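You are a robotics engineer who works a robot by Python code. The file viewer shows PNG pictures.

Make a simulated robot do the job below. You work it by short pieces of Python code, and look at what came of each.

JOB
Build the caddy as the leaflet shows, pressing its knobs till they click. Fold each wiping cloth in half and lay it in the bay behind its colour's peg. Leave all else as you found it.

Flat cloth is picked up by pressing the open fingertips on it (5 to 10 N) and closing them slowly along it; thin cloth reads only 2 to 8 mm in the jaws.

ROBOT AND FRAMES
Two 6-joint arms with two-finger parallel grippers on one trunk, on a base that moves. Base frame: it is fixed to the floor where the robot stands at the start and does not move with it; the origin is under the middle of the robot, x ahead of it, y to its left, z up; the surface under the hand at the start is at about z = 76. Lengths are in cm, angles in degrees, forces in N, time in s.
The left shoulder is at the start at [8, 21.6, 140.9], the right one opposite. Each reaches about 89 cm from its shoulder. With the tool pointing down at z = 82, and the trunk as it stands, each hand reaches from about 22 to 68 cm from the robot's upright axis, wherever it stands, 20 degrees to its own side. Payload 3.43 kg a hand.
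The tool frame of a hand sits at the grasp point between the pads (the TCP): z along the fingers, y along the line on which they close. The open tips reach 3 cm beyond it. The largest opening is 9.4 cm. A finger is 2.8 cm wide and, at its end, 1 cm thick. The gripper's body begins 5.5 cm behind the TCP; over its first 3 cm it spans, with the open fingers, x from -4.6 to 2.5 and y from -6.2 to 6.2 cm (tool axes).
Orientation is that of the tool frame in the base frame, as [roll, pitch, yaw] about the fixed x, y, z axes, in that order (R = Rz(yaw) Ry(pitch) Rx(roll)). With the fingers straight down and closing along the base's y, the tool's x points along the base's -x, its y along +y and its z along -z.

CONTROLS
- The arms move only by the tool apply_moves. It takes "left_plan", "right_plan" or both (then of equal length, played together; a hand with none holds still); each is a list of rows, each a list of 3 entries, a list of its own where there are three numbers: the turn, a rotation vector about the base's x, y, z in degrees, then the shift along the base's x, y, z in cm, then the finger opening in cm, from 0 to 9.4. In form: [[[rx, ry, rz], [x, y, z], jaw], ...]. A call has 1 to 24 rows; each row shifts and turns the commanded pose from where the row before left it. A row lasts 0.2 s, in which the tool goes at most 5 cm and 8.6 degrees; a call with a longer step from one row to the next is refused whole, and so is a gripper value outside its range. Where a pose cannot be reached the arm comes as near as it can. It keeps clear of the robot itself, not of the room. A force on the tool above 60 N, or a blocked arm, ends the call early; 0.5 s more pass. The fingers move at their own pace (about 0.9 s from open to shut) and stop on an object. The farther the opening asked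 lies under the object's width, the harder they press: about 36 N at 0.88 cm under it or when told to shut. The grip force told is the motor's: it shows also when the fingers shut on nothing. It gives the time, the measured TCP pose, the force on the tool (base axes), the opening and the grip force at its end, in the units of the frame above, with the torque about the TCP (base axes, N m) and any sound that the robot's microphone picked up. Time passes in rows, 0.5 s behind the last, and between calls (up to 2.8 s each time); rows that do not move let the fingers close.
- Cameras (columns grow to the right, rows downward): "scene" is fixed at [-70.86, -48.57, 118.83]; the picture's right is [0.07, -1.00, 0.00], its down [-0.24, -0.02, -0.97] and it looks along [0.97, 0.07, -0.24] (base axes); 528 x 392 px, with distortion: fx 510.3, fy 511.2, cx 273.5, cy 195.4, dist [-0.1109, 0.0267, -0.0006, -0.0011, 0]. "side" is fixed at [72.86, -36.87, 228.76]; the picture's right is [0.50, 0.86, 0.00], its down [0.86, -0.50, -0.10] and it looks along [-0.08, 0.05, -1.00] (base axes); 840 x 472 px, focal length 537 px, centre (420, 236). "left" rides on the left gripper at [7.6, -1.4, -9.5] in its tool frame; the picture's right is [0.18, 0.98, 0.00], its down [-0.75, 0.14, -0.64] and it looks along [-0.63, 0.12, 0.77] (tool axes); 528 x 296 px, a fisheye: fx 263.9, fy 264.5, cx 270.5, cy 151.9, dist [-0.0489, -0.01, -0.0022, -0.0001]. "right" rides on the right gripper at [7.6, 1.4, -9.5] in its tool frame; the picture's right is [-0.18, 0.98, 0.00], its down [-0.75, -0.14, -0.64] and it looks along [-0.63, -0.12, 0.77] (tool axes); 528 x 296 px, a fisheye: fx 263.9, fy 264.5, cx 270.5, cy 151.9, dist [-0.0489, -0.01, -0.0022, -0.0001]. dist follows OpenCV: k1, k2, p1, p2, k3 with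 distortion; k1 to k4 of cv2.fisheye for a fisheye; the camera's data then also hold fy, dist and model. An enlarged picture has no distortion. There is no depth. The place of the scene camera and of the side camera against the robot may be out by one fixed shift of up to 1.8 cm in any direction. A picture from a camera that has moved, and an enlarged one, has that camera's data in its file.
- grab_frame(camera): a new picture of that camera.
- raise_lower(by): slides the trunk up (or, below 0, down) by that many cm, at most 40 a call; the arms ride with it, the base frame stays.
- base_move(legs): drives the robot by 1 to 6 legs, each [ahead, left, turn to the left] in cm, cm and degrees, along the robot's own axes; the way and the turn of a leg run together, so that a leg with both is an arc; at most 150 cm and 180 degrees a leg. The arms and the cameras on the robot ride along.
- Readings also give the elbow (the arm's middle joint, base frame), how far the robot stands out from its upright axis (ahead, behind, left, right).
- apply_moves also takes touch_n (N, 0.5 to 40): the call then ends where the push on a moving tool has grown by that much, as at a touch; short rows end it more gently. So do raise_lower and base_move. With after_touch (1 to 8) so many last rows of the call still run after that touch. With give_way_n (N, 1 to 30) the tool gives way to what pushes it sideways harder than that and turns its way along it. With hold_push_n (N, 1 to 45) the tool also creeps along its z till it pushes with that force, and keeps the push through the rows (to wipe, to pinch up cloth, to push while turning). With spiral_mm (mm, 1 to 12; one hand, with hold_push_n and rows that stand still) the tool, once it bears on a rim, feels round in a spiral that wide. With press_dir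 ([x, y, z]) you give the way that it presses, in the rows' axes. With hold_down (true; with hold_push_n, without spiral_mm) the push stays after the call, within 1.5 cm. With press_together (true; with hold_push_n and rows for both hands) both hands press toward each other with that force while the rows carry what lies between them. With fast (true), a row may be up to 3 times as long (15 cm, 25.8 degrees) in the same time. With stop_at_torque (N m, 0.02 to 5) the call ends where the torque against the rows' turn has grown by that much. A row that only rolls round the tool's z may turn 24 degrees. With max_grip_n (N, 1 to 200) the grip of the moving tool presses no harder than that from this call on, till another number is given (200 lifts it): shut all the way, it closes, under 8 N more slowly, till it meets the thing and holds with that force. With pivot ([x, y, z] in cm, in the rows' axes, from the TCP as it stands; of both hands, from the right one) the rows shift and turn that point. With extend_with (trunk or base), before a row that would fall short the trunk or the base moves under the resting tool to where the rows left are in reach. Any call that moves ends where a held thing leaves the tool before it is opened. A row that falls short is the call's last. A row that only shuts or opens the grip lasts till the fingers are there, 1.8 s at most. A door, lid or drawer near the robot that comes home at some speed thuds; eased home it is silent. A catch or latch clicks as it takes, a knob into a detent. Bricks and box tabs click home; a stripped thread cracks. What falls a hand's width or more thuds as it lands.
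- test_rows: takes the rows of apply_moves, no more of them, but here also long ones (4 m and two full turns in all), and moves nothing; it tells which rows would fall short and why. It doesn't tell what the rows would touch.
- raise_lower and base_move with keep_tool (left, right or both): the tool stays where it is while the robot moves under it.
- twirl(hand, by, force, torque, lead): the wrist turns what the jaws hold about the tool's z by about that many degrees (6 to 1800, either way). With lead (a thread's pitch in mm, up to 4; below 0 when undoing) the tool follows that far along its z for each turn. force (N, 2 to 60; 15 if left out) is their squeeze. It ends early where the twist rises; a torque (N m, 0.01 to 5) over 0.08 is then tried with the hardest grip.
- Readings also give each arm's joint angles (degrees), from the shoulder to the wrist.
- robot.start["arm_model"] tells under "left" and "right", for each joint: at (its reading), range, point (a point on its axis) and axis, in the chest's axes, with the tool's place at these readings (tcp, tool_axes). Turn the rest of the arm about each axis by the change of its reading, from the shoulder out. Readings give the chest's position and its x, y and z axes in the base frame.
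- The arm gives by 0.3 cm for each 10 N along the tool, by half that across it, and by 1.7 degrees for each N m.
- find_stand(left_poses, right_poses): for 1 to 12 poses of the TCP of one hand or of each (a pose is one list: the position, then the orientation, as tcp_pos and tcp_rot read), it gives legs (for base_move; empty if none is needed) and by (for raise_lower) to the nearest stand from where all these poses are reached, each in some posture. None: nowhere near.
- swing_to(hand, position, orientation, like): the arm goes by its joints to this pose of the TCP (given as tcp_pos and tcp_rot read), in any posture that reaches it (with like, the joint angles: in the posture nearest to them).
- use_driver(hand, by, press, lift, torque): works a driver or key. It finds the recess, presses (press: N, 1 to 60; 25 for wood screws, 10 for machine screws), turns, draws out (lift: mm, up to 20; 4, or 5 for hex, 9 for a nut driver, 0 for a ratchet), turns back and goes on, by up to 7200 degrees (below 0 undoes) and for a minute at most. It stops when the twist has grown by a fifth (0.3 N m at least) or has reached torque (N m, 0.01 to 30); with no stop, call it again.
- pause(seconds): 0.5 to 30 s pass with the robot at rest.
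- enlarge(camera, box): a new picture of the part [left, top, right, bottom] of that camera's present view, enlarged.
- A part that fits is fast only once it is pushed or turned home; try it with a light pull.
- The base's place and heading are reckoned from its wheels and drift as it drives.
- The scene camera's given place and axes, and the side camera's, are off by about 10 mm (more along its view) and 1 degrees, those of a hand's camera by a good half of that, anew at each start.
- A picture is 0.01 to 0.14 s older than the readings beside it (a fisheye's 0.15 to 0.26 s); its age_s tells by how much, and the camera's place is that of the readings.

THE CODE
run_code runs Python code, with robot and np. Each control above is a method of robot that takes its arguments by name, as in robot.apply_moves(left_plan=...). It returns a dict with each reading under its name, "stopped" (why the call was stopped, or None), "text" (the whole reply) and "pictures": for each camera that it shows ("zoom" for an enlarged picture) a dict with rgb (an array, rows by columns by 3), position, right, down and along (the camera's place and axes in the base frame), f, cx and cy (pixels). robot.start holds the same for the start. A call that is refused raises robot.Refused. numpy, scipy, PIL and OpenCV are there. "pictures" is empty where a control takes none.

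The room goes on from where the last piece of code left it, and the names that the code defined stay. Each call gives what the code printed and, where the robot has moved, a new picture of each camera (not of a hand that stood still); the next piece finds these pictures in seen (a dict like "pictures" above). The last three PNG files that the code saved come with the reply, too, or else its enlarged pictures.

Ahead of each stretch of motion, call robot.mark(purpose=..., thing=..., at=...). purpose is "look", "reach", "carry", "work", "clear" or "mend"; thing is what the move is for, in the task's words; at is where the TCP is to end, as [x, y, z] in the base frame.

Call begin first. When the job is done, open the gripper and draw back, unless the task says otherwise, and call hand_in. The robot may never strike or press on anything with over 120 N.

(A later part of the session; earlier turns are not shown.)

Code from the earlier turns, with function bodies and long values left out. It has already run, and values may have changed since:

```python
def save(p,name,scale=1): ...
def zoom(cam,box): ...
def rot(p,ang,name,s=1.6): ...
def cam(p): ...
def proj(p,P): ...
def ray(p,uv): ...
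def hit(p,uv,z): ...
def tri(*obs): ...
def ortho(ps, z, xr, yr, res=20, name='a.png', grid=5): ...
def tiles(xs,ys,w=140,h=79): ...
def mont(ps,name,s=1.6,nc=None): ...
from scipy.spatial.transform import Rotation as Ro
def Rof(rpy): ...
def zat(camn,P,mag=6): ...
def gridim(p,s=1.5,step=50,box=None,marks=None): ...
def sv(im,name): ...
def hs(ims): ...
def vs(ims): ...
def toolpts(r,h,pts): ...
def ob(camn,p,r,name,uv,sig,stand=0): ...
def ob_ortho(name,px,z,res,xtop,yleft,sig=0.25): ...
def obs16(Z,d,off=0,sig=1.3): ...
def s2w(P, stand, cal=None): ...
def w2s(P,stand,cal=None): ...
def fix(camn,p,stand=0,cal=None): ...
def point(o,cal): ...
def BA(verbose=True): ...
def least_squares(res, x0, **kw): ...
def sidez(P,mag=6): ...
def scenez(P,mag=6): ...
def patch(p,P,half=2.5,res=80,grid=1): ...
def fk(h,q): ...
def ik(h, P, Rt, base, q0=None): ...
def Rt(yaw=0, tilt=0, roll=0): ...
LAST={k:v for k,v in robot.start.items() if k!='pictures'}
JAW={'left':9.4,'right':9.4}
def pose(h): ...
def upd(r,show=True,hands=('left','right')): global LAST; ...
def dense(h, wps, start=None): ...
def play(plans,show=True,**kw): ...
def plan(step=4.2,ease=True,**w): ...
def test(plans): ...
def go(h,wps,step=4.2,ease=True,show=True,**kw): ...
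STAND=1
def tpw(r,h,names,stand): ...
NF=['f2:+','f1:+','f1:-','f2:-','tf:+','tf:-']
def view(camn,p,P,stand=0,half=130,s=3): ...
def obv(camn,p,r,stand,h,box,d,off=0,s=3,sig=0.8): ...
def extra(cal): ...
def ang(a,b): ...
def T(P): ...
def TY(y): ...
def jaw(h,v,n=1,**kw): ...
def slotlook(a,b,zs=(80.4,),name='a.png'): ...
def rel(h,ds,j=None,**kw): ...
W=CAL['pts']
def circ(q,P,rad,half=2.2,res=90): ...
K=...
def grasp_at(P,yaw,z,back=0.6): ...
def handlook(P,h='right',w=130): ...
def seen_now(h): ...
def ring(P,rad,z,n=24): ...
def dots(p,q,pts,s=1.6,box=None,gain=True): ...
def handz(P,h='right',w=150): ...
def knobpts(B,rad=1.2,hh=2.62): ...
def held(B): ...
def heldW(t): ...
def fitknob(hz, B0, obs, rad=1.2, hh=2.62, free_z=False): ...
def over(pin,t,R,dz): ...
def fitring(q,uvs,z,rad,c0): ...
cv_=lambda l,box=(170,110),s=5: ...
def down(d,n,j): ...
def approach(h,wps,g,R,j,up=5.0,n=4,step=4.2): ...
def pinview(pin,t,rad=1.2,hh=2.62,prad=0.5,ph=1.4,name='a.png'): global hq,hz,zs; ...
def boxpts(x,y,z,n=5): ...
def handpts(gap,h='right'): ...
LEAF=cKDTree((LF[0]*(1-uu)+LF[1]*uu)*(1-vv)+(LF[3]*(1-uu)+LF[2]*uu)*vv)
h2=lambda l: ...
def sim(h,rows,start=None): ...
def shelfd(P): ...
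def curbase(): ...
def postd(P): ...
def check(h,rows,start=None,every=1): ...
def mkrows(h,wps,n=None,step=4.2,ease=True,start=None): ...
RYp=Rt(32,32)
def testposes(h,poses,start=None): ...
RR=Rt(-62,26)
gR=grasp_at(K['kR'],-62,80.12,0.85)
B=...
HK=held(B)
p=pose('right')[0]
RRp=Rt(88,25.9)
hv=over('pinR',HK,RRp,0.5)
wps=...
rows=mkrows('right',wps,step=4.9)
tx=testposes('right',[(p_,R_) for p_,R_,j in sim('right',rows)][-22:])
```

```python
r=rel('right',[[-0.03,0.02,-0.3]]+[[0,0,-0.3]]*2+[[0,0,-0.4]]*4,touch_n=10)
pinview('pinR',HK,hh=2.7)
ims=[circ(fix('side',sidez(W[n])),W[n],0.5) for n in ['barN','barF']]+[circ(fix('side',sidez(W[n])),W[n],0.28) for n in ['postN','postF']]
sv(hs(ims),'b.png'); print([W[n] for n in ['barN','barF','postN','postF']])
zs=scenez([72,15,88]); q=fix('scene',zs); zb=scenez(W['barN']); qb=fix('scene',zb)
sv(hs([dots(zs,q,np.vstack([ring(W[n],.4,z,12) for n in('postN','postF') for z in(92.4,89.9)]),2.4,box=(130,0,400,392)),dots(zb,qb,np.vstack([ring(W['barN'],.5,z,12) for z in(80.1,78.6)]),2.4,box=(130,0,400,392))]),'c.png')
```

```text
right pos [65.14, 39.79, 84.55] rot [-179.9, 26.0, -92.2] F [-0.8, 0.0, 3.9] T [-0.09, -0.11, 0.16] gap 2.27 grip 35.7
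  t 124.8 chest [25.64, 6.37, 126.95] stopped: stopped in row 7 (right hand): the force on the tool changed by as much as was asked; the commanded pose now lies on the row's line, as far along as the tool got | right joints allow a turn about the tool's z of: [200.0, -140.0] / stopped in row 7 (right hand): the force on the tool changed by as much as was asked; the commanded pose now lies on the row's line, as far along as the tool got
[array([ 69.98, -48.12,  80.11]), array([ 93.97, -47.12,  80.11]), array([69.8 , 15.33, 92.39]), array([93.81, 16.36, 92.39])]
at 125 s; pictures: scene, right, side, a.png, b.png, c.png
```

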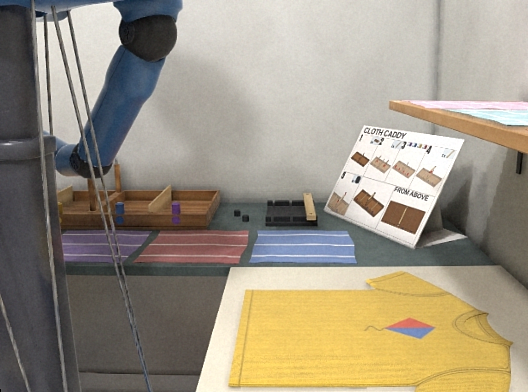

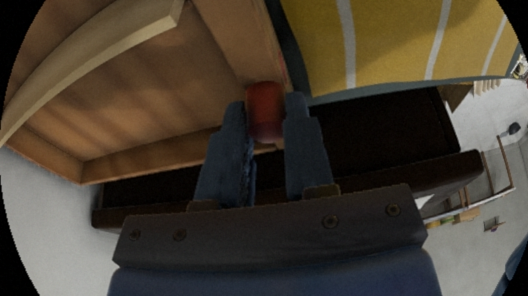

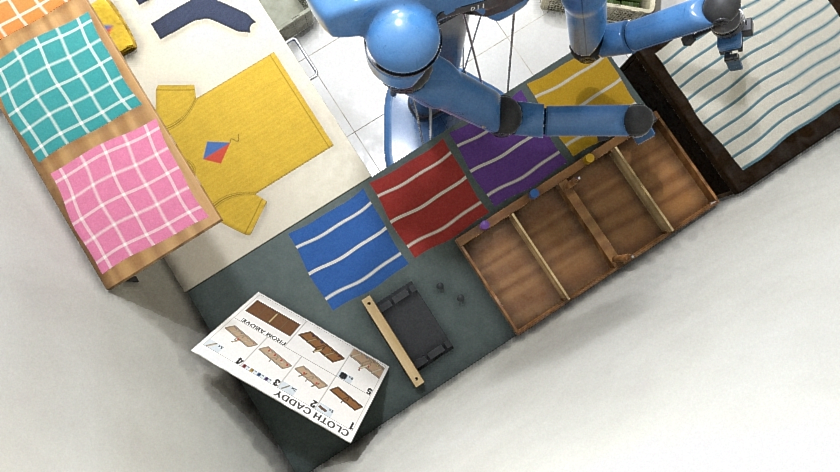

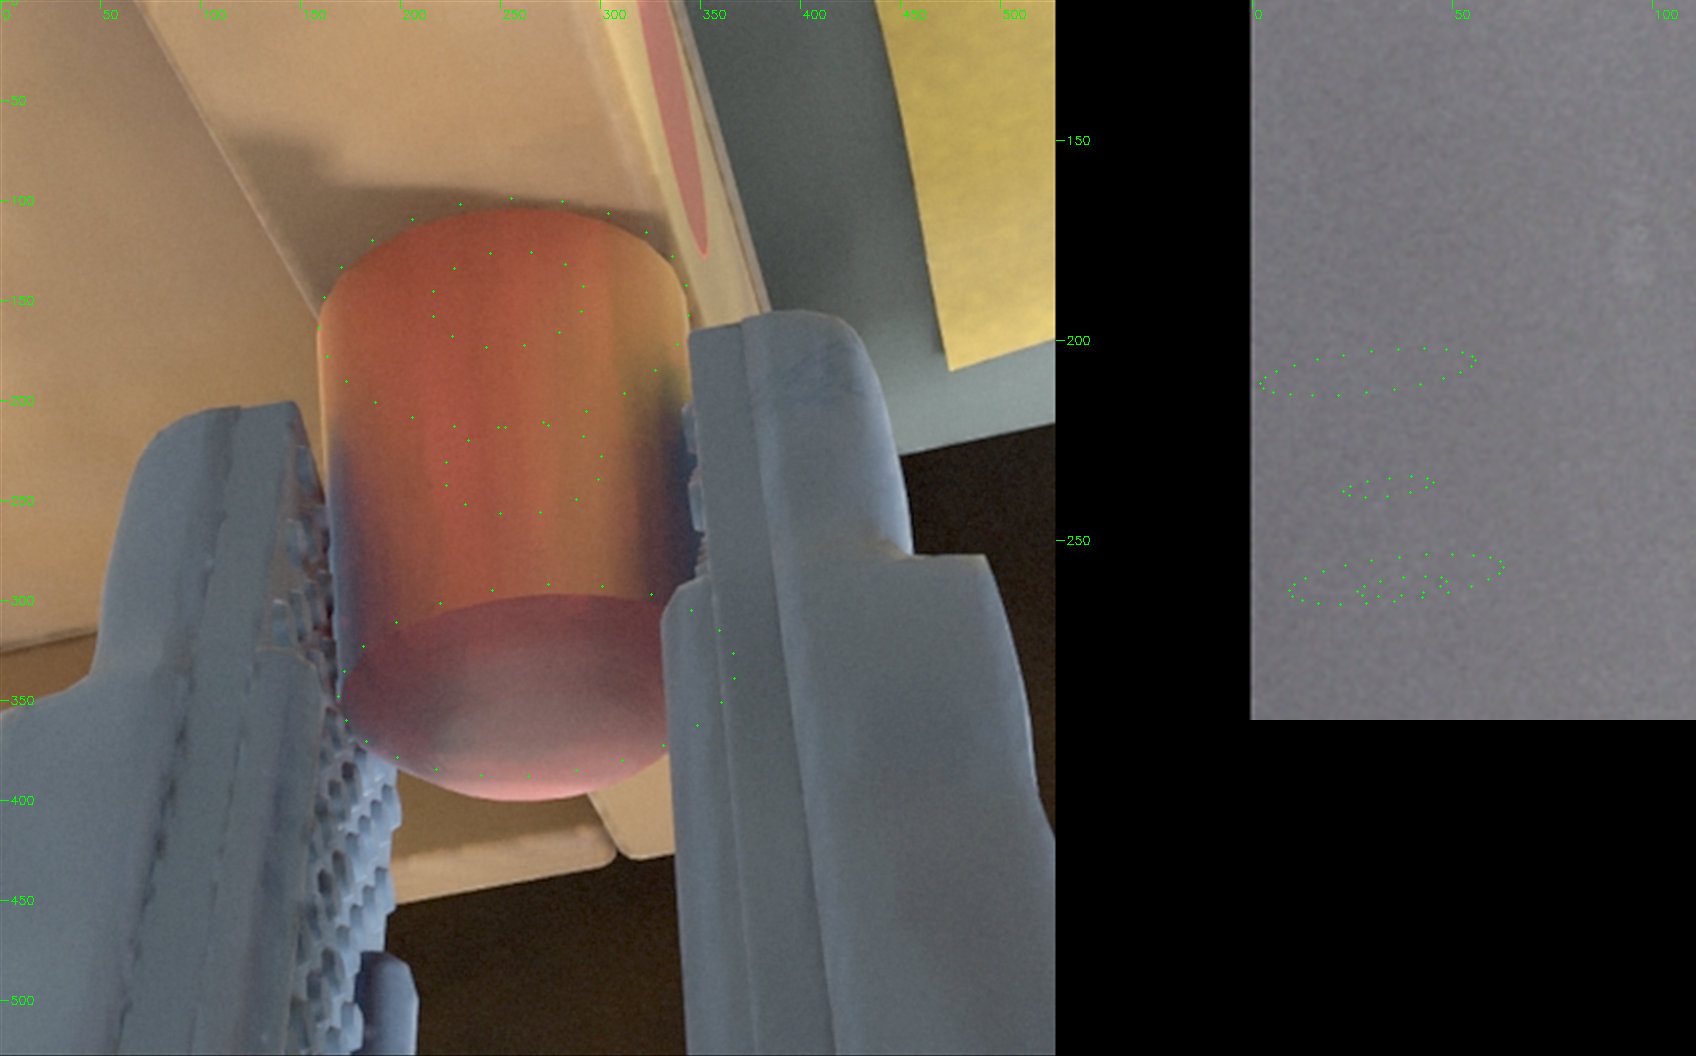

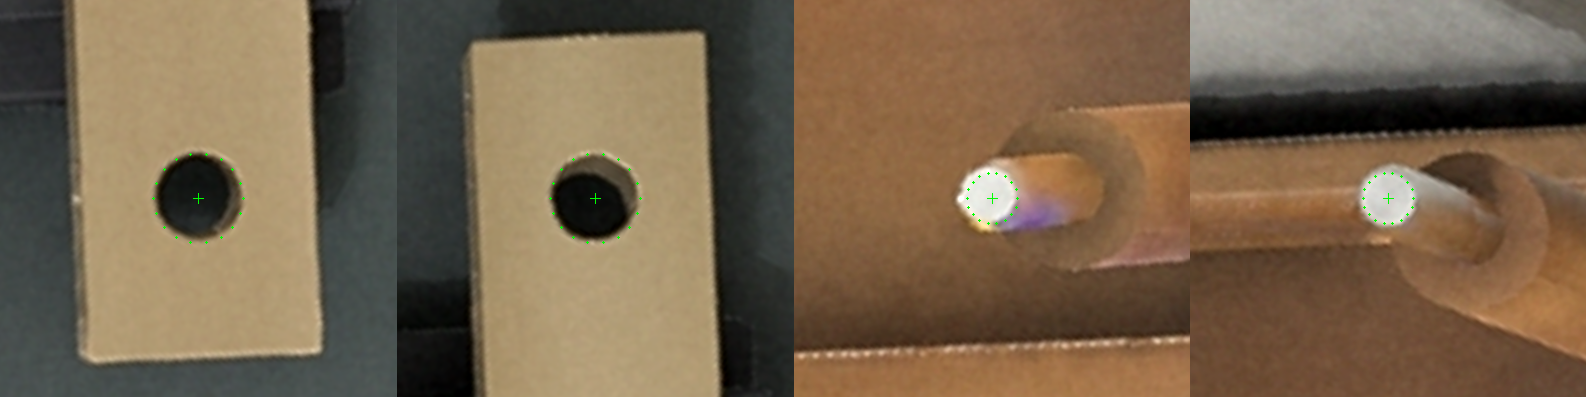

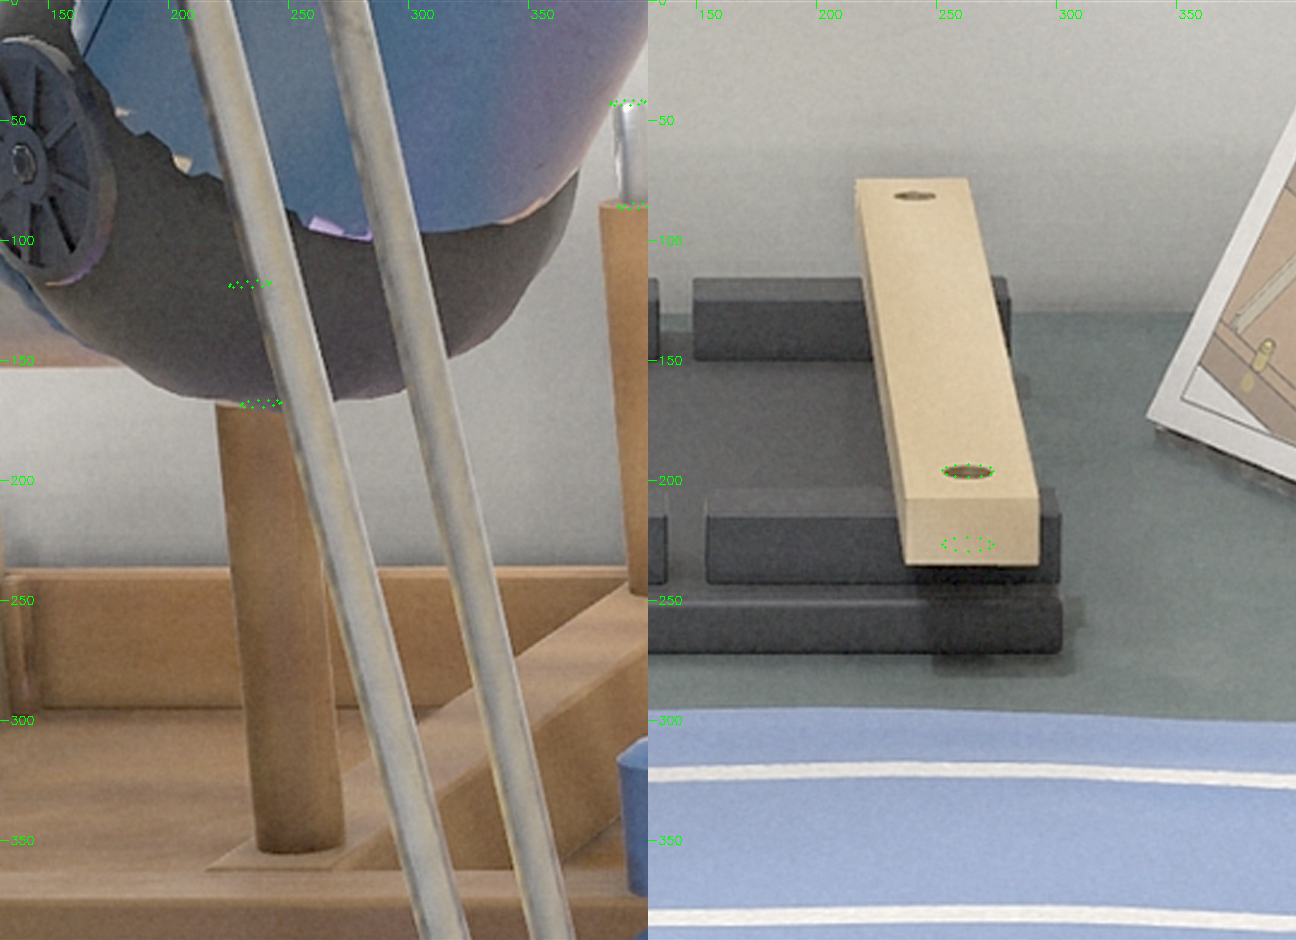

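```python
K['barN']=W['barN']+[0.02,0,0]; K['barF']=W['barF']+[0.02,0.01,0]; K['postN']=W['postN']+[-0.01,0.02,0]; K['postF']=W['postF']+[0,0,0]
def angK(a,b): d=K[b]-K[a]; return np.degrees(np.arctan2(d[1],d[0]))
robot.mark(purpose='clear',thing='red peg',at=[65,39,89])
r=jaw('right',4.4,show=False); p=pose('right')[0]
cb=(K['barN']+K['barF'])/2; yb=angK('barN','barF'); Rb=Rt(TY(yb),25); gb=grasp_at(cb,yb,81.1,0.3); print(yb,angK('postN','postF'))
wps=[(p+[0,-0.5,3.8],RRp),([62,26,90],Rt(63,26)),([61.3,12,90],Rt(38,26)),([67,-10,89.8],Rt(12,25)),([78,-38,87],Rb,4.6),(gb+[0,0,4.8],Rb)]
rows=mkrows('right',wps,step=4.95); tx=test({'right':rows}); print(len(rows),tx)
print([round(postd(s2w(p_+handpts(4.4)@R_.T,1)),1) for p_,R_,j in sim('right',rows)[:12]],LEAF.query(s2w(gb+handpts(4.6)@Rb.T,1))[0].min())
if tx.startswith('every'):
    robot.mark(purpose='reach',thing='handle bar',at=gb.tolist())
    r=play({'right':rows},show=False)
    if not r['stopped']:
        r=play({'right':down([0,0,-4.8],4,4.6)+[[[0,0,0],[0,0,0],4.6]]}); print(gb)
        sv(hs([gridim(scenez(cb+[0,0,3]),2),ortho(fix('side',sidez(cb+[4,0,0],4)),80.1,(70,98),(-56,-38),res=28,name=None,grid=2)]),'a.png')
```

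```text
2.402655463343525 2.4191875639489666
22 every row is in reach
[np.float64(10.3), np.float64(10.0), np.float64(9.8), np.float64(7.4), np.float64(5.4), np.float64(4.0), np.float64(3.1), np.float64(6.1), np.float64(7.8), np.float64(10.5), np.float64(14.3), np.float64(18.5)] 3.955841538221102
right pos [81.32, -47.66, 81.08] rot [-179.5, 24.7, -177.1] F [0.0, -0.9, 2.0] T [0.07, 0.03, 0.06] gap 4.67 grip 0.0
  t 132.1 chest [25.66, 6.36, 126.96] stopped: None | right joints allow a turn about the tool's z of: [210.0, -130.0]
[ 81.35 -47.63  81.1 ]
at 132 s; pictures: scene, right, side, a.png
```

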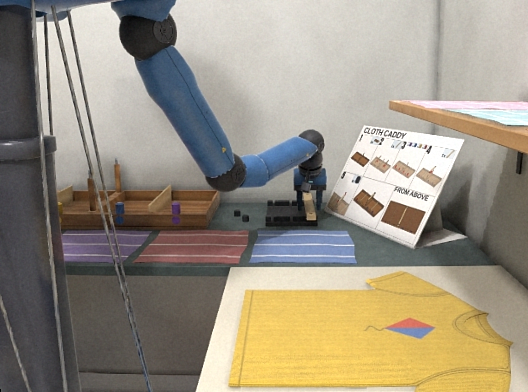

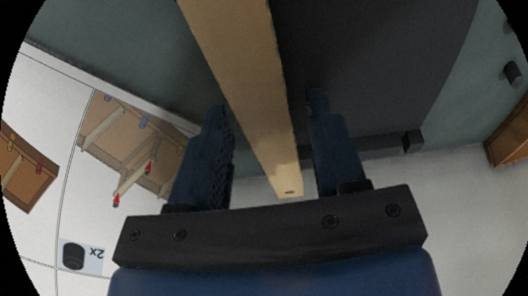

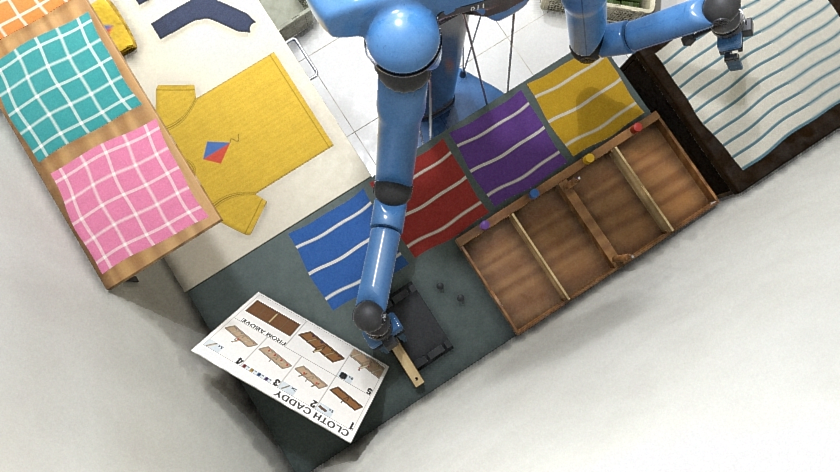

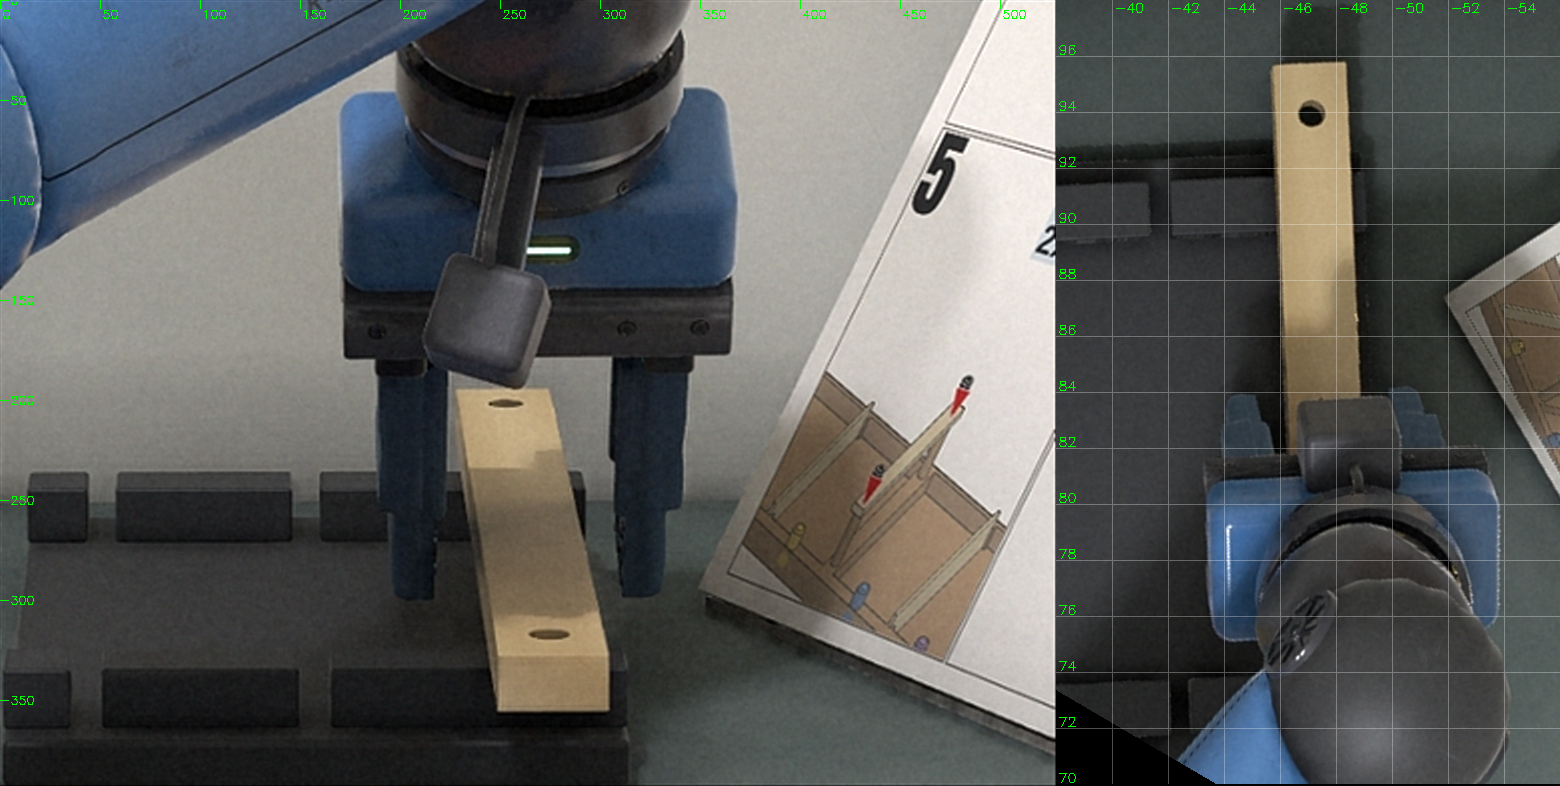

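```python
r=jaw('right',0); p0,R0=pose('right')
def align_y(R,yaw):
    y=R[:,1]; t=np.array([-np.sin(np.radians(yaw)),np.cos(np.radians(yaw)),0]); ax=np.cross(y,t)
    return Ro.from_rotvec(ax).as_matrix()@R, np.degrees(ax)
Rp,ax=align_y(R0,TY(angK('postN','postF'))); print(ax)
tN=R0.T@(T(K['barN'])-p0); tF=R0.T@(T(K['barF'])-p0); print(tN,tF); tN[1]=tF[1]=0
cp=(K['postN']+K['postF'])/2; hv=T(cp+[0,0,1.4+0.5])-Rp@((tN+tF)/2); print(hv)
wps=[(p0+[0,0,3],None),([81.5,-38,88],Rp),([81.5,-10,94],Rp),([81.3,9,97],Rp),(hv+[0,-0.6,1.2],Rp),(hv,Rp)]
rows=mkrows('right',wps,step=4.5); tx=test({'right':rows}); print(len(rows),tx)
def barview():
    ims=[]
    for n,t in(('postN',tN),('postF',tF)):
        q=fix('side',sidez(K[n])); P=heldW(t); ims.append(circ(q,P,0.5,half=2.6,res=80)); print(n,'hole',P,'pin',K[n])
    zs=scenez([74,15.5,93]); q=fix('scene',zs)
    ims.append(dots(zs,q,np.vstack([ring(heldW(t),.5,heldW(t)[2]+dz,12) for t in(tN,tF) for dz in(0,-1.4)]),2.4,box=(130,60,450,320)))
    sv(hs(ims),'a.png')
if tx.startswith('every'):
    robot.mark(purpose='carry',thing='handle bar',at=(hv-[0,0,3]).tolist())
    r=play({'right':rows}); upd(robot.pause(seconds=0.5),hands=('right',)); barview()
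```

```text
right pos [81.33, -47.65, 81.06] rot [-179.5, 24.7, -177.1] F [0.1, -1.5, 1.7] T [0.06, -0.05, 0.05] gap 2.51 grip 36.0
  t 133.1 chest [25.66, 6.36, 126.96] stopped: None | right joints allow a turn about the tool's z of: [210.0, -130.0]
[ 0.45  0.02 -0.21]
[11.01  0.07 -4.02] [-10.8   -0.03   6.01]
[81.07 15.84 95.23]
16 every row is in reach
right pos [81.08, 15.82, 95.24] rot [179.7, 24.8, -177.6] F [2.3, -0.5, 0.0] T [0.04, 0.22, 0.31] gap 2.51 grip 36.6
  t 136.7 chest [25.67, 6.36, 126.96] stopped: None | right joints allow a turn about the tool's z of: [140.0, -200.0]
right pos [81.08, 15.78, 95.25] rot [179.7, 24.8, -177.6] F [2.3, -0.5, 0.0] T [0.03, 0.21, 0.29] gap 2.51 grip 35.5
  t 137.2 chest [25.67, 6.38, 126.96] stopped: None | 
postN hole [69.83 15.29 94.28] pin [69.79 15.35 92.39]
postF hole [93.81 16.32 94.33] pin [93.81 16.36 92.39]
at 137 s; pictures: scene, right, side, a.png
```

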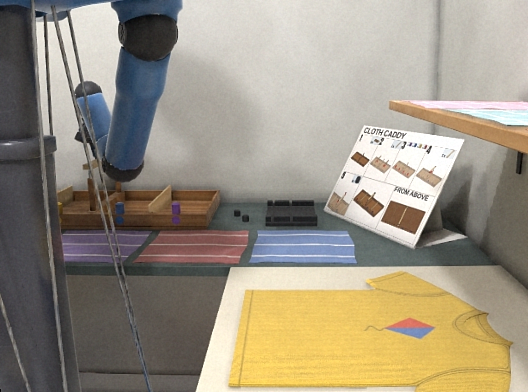

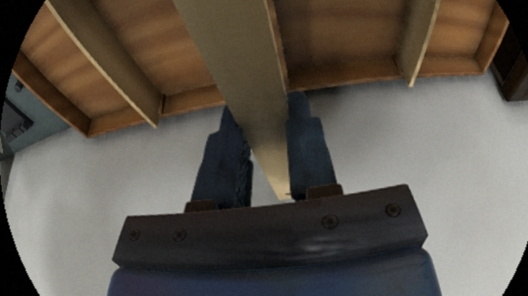

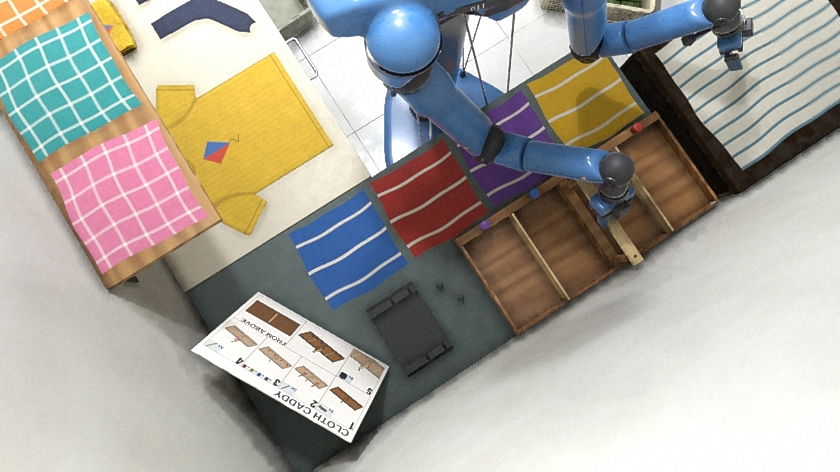

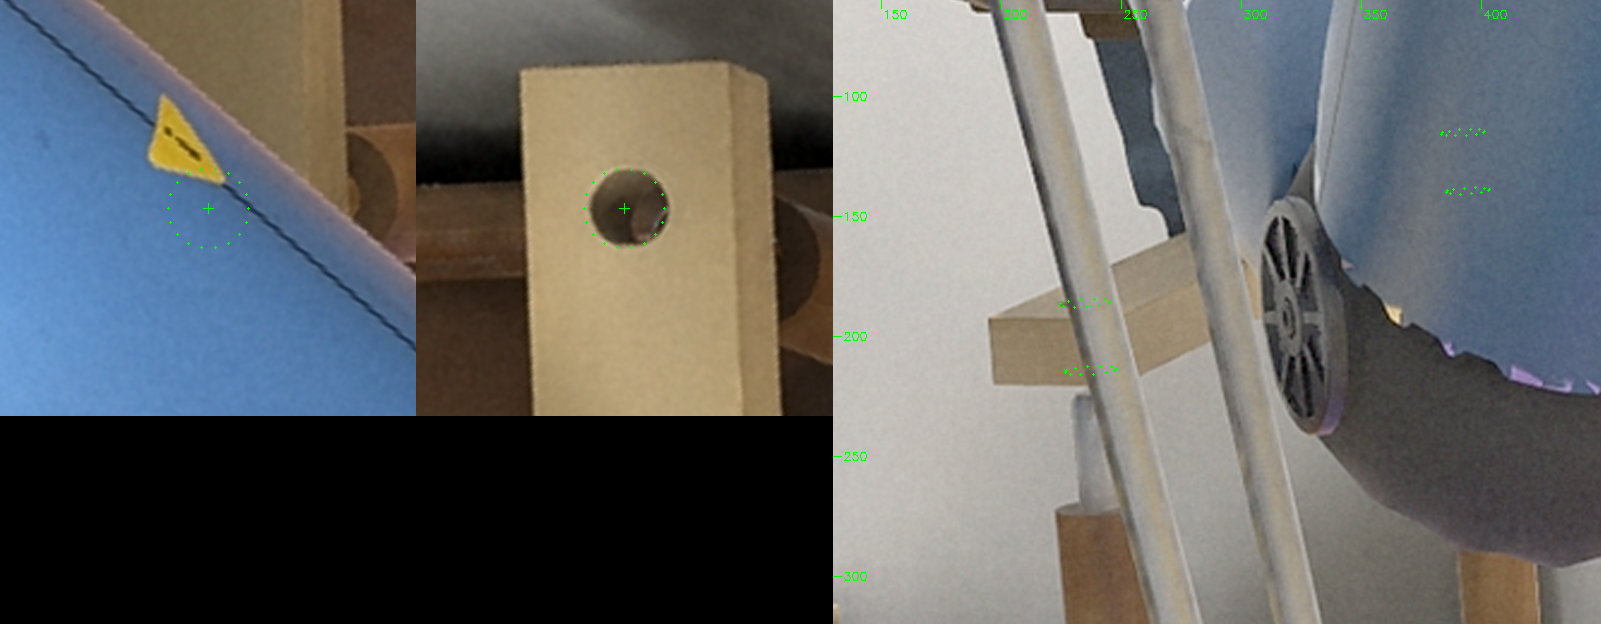

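```python
r=play({'right':[[[0,0,0.12],[-0.02,0.05,-0.3],0]]+[[[0,0,0],[0,0,-0.3],0]]*2+[[[0,0,0],[0,0,-0.5],0]]*6},touch_n=8); barview()
```

```text
right pos [81.1, 15.91, 92.37] rot [179.7, 24.9, -177.6] F [1.3, -0.5, 1.6] T [-0.05, 0.2, 0.19] gap 2.51 grip 35.7
  t 139.6 chest [25.65, 6.39, 126.95] stopped: stopped in row 9 (right hand): the force on the tool changed by as much as was asked; the commanded pose now lies on the row's line, as far along as the tool got | right joints allow a turn about the tool's z of: [140.0, -200.0] / stopped in row 9 (right hand): the force on the tool changed by as much as was asked; the commanded pose now lies on the row's line, as far along as the tool got
postN hole [69.85 15.42 91.38] pin [69.79 15.35 92.39]
postF hole [93.83 16.45 91.47] pin [93.81 16.36 92.39]
at 140 s; pictures: scene, right, side, a.png
```

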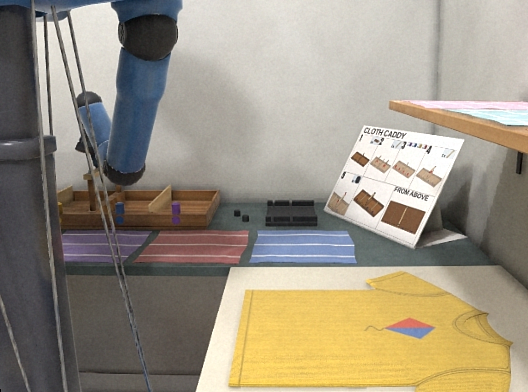

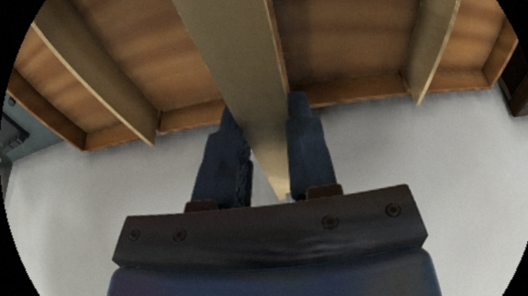

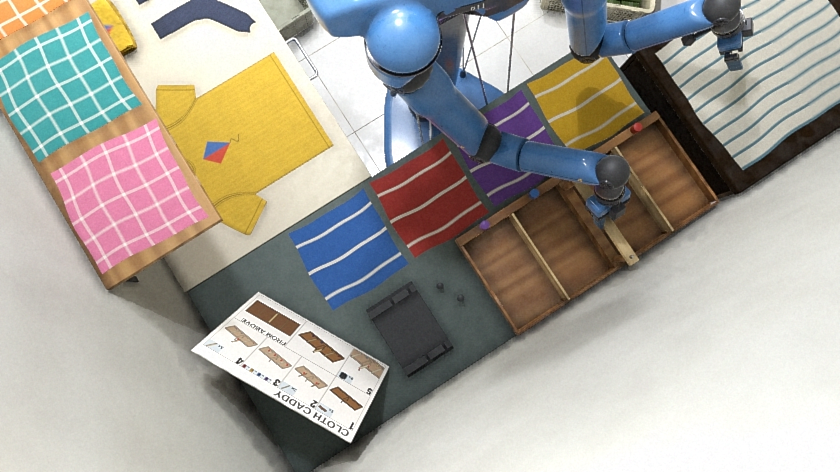

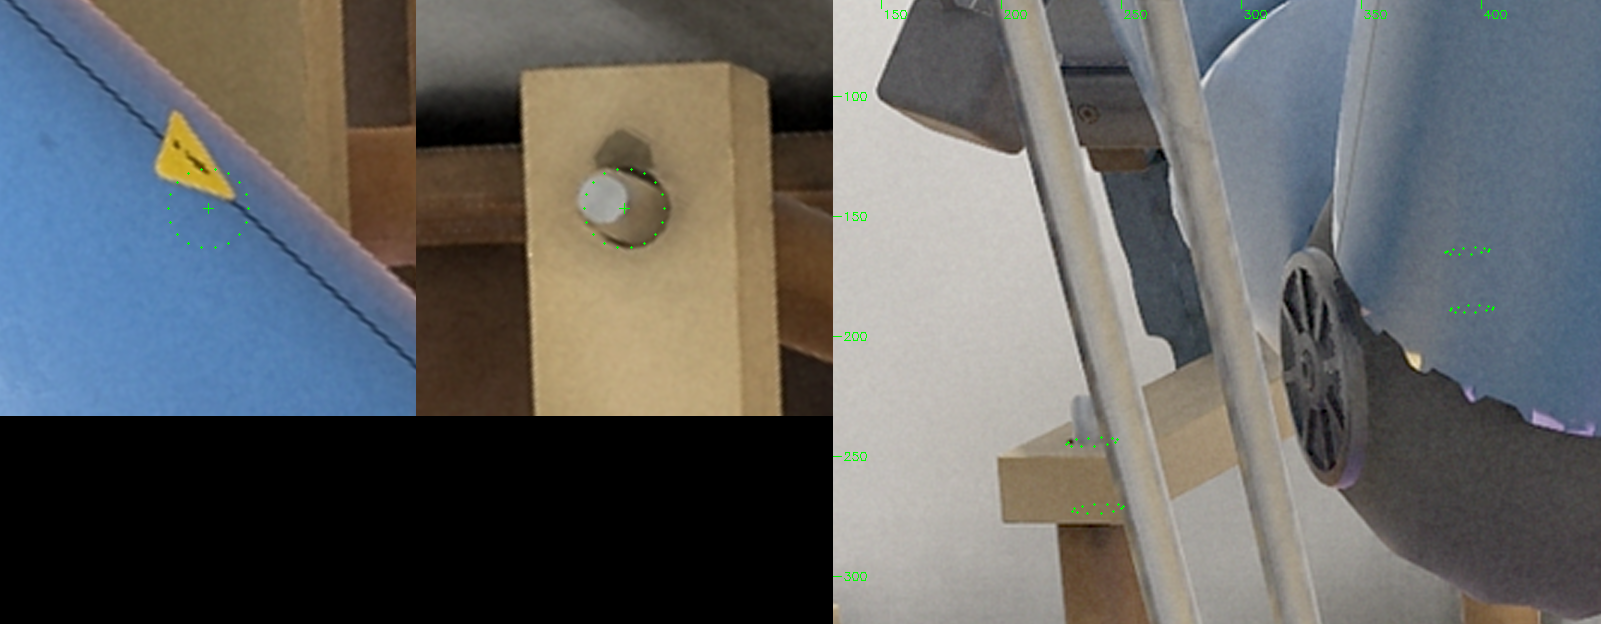

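```python
robot.mark(purpose='clear',thing='handle bar',at=[81,15.9,98.4])
r=jaw('right',4.4,show=False)
r=upd(robot.raise_lower(by=6),hands=('right',))
p=pose('right')[0]; R1=Rt(2.4,25); g=grasp_at(K['k1'],2.4,79.78,0.45)
wps=[([81,8,98.3],R1),([80.7,-15,90],R1),(g+[0,0,4.6],R1)]
rows=mkrows('right',wps,step=4.6)+down([0,0,-4.6],4,4.4)+[[[0,0,0],[0,0,0],4.4]]; tx=test({'right':rows}); print(len(rows),tx)
if tx.startswith('every'):
    robot.mark(purpose='reach',thing='first black knob',at=g.tolist())
    r=play({'right':rows}); print(g)
    B=np.array([K['k1'][0],K['k1'][1],76.06])
    hz=handz(B+[0,0,1.5]); zs=scenez(B+[0,0,3]); sv(hs([dots(hz,fix('right',hz,STAND),knobpts(B,1,1.62),1.6),dots(zs,fix('scene',zs),knobpts(B,1,1.62),2)]),'a.png')
    sv(hs([circ(fix('side',sidez(K[n])),K[n],0.28) for n in ['postN','postF']]),'b.png')
```

```text
right pos [81.0, 15.86, 98.31] rot [179.7, 24.8, -177.6] F [1.1, 0.4, 0.1] T [0.0, 0.04, 0.0] gap 4.43 grip 0.2
  t 141.8 chest [25.65, 6.37, 132.97] stopped: None | 
16 every row is in reach
right pos [80.8, -25.65, 79.85] rot [180.0, 24.9, -177.3] F [0.3, -0.9, 1.0] T [0.2, 0.13, 0.22] gap 4.43 grip 0.0
  t 145.2 chest [25.66, 6.38, 132.97] stopped: None | right joints allow a turn about the tool's z of: [190.0, -150.0]
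[ 80.73 -25.65  79.78]
at 145 s; pictures: scene, right, left, side, a.png, b.png
```

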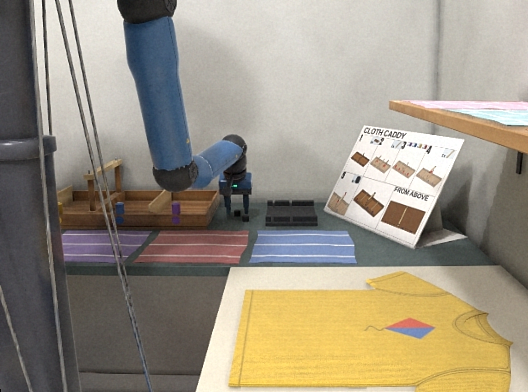

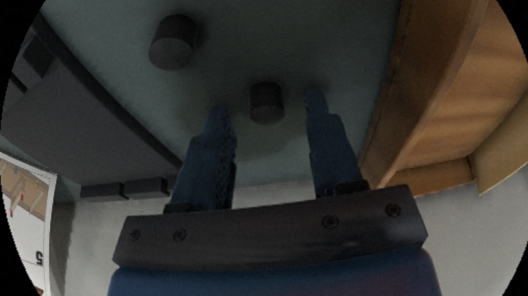

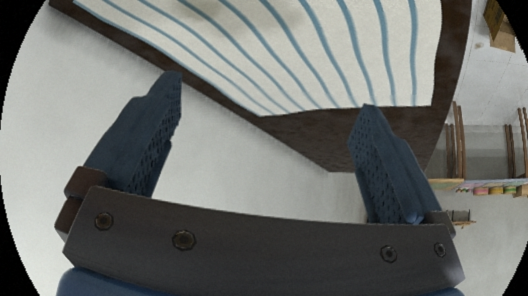

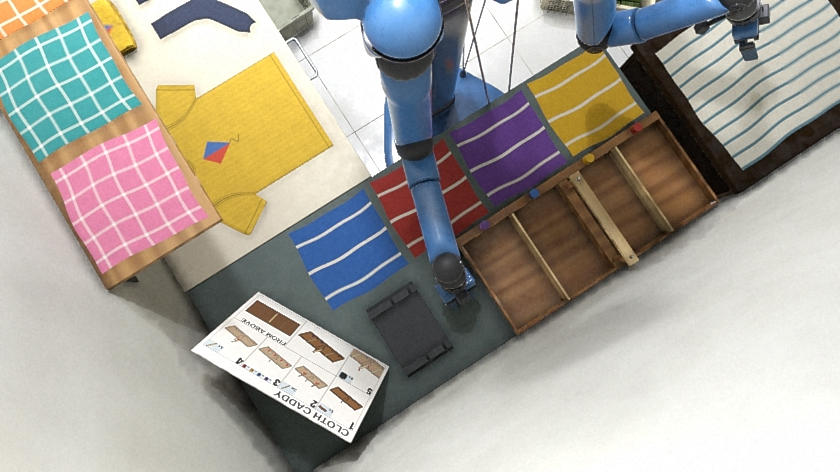

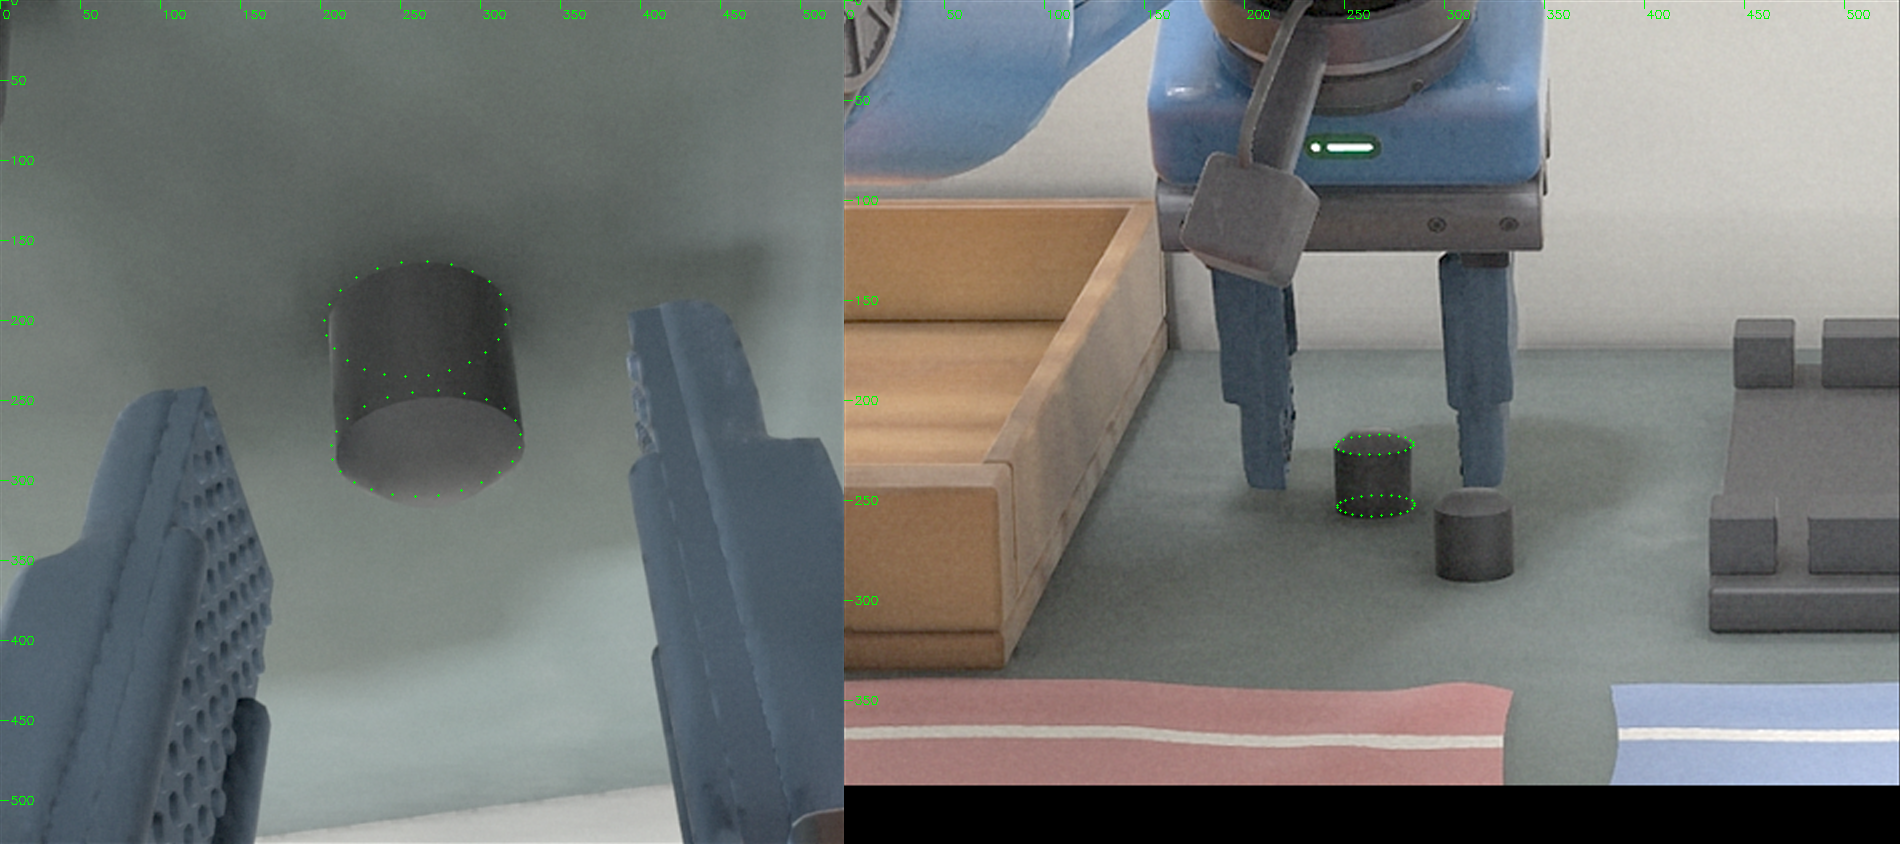

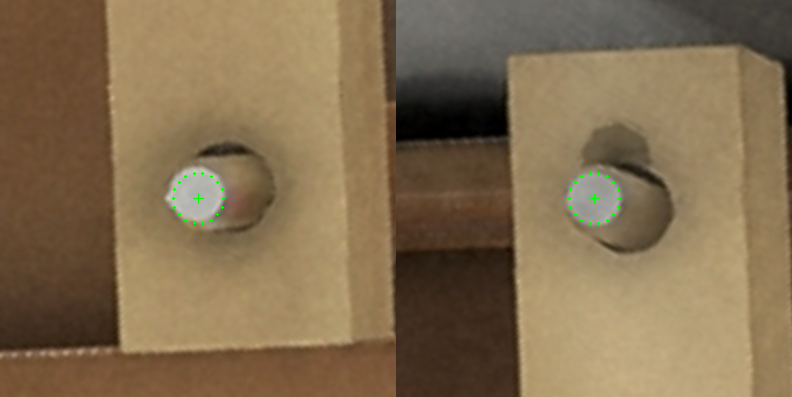

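```python
K['postN']+=[0.03,0.01,0]
r=jaw('right',0); HK=held(B); print(HK); HK[1]=0; p=pose('right')[0]
RF=Rt(8,24.9); hv=over('postF',HK,RF,0.5)+[0,0.03,0]
wps=[(p+[0,0,3.5],None),([84,-17,90],None),([90,6,98],RF),(hv+[-0.5,-1.2,1.8],RF),(hv,RF)]
rows=mkrows('right',wps,step=4.4); tx=test({'right':rows}); print(len(rows),tx)
def postview(pin):
    pinview(pin,HK,rad=1.0,hh=1.68,prad=0.42,ph=1.0)
    t=sidez(K[pin]); q=fix('side',t); u=proj(q,K[pin]).astype(int)
    sv(dots(t,q,np.vstack([knobpts(heldW(HK),1,1.68),ring(K[pin],.42,91.4),tpw(LAST,'right',NF,1)]),4,box=(u[0]-80,u[1]-120,u[0]+160,u[1]+80)),'b.png')
if tx.startswith('every'):
    robot.mark(purpose='carry',thing='first black knob',at=(hv-[0,0,1.5]).tolist())
    r=play({'right':rows}); upd(robot.pause(seconds=0.5),hands=('right',)); print(hv); postview('postF')
```

```text
right pos [80.83, -25.67, 79.9] rot [-179.9, 24.9, -177.4] F [-0.7, -1.2, 2.2] T [0.11, -0.19, 0.19] gap 1.89 grip 35.6
  t 146.2 chest [25.63, 6.38, 132.97] stopped: None | right joints allow a turn about the tool's z of: [190.0, -150.0]
[1.3  0.03 3.63]
13 every row is in reach
right pos [93.03, 16.4, 96.7] rot [-180.0, 24.9, -172.0] F [-0.4, -0.1, 0.5] T [-0.05, -0.2, -0.06] gap 1.89 grip 36.1
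  t 149.3 chest [25.67, 6.36, 132.97] stopped: None | right joints allow a turn about the tool's z of: [150.0, -190.0]
right pos [93.04, 16.38, 96.72] rot [-180.0, 24.9, -171.9] F [-0.5, -0.1, 0.5] T [-0.07, -0.22, -0.13] gap 1.89 grip 36.1
  t 149.8 chest [25.67, 6.38, 132.97] stopped: None | 
[93.05 16.35 96.73]
at 150 s; pictures: scene, right, side, a.png, b.png
```

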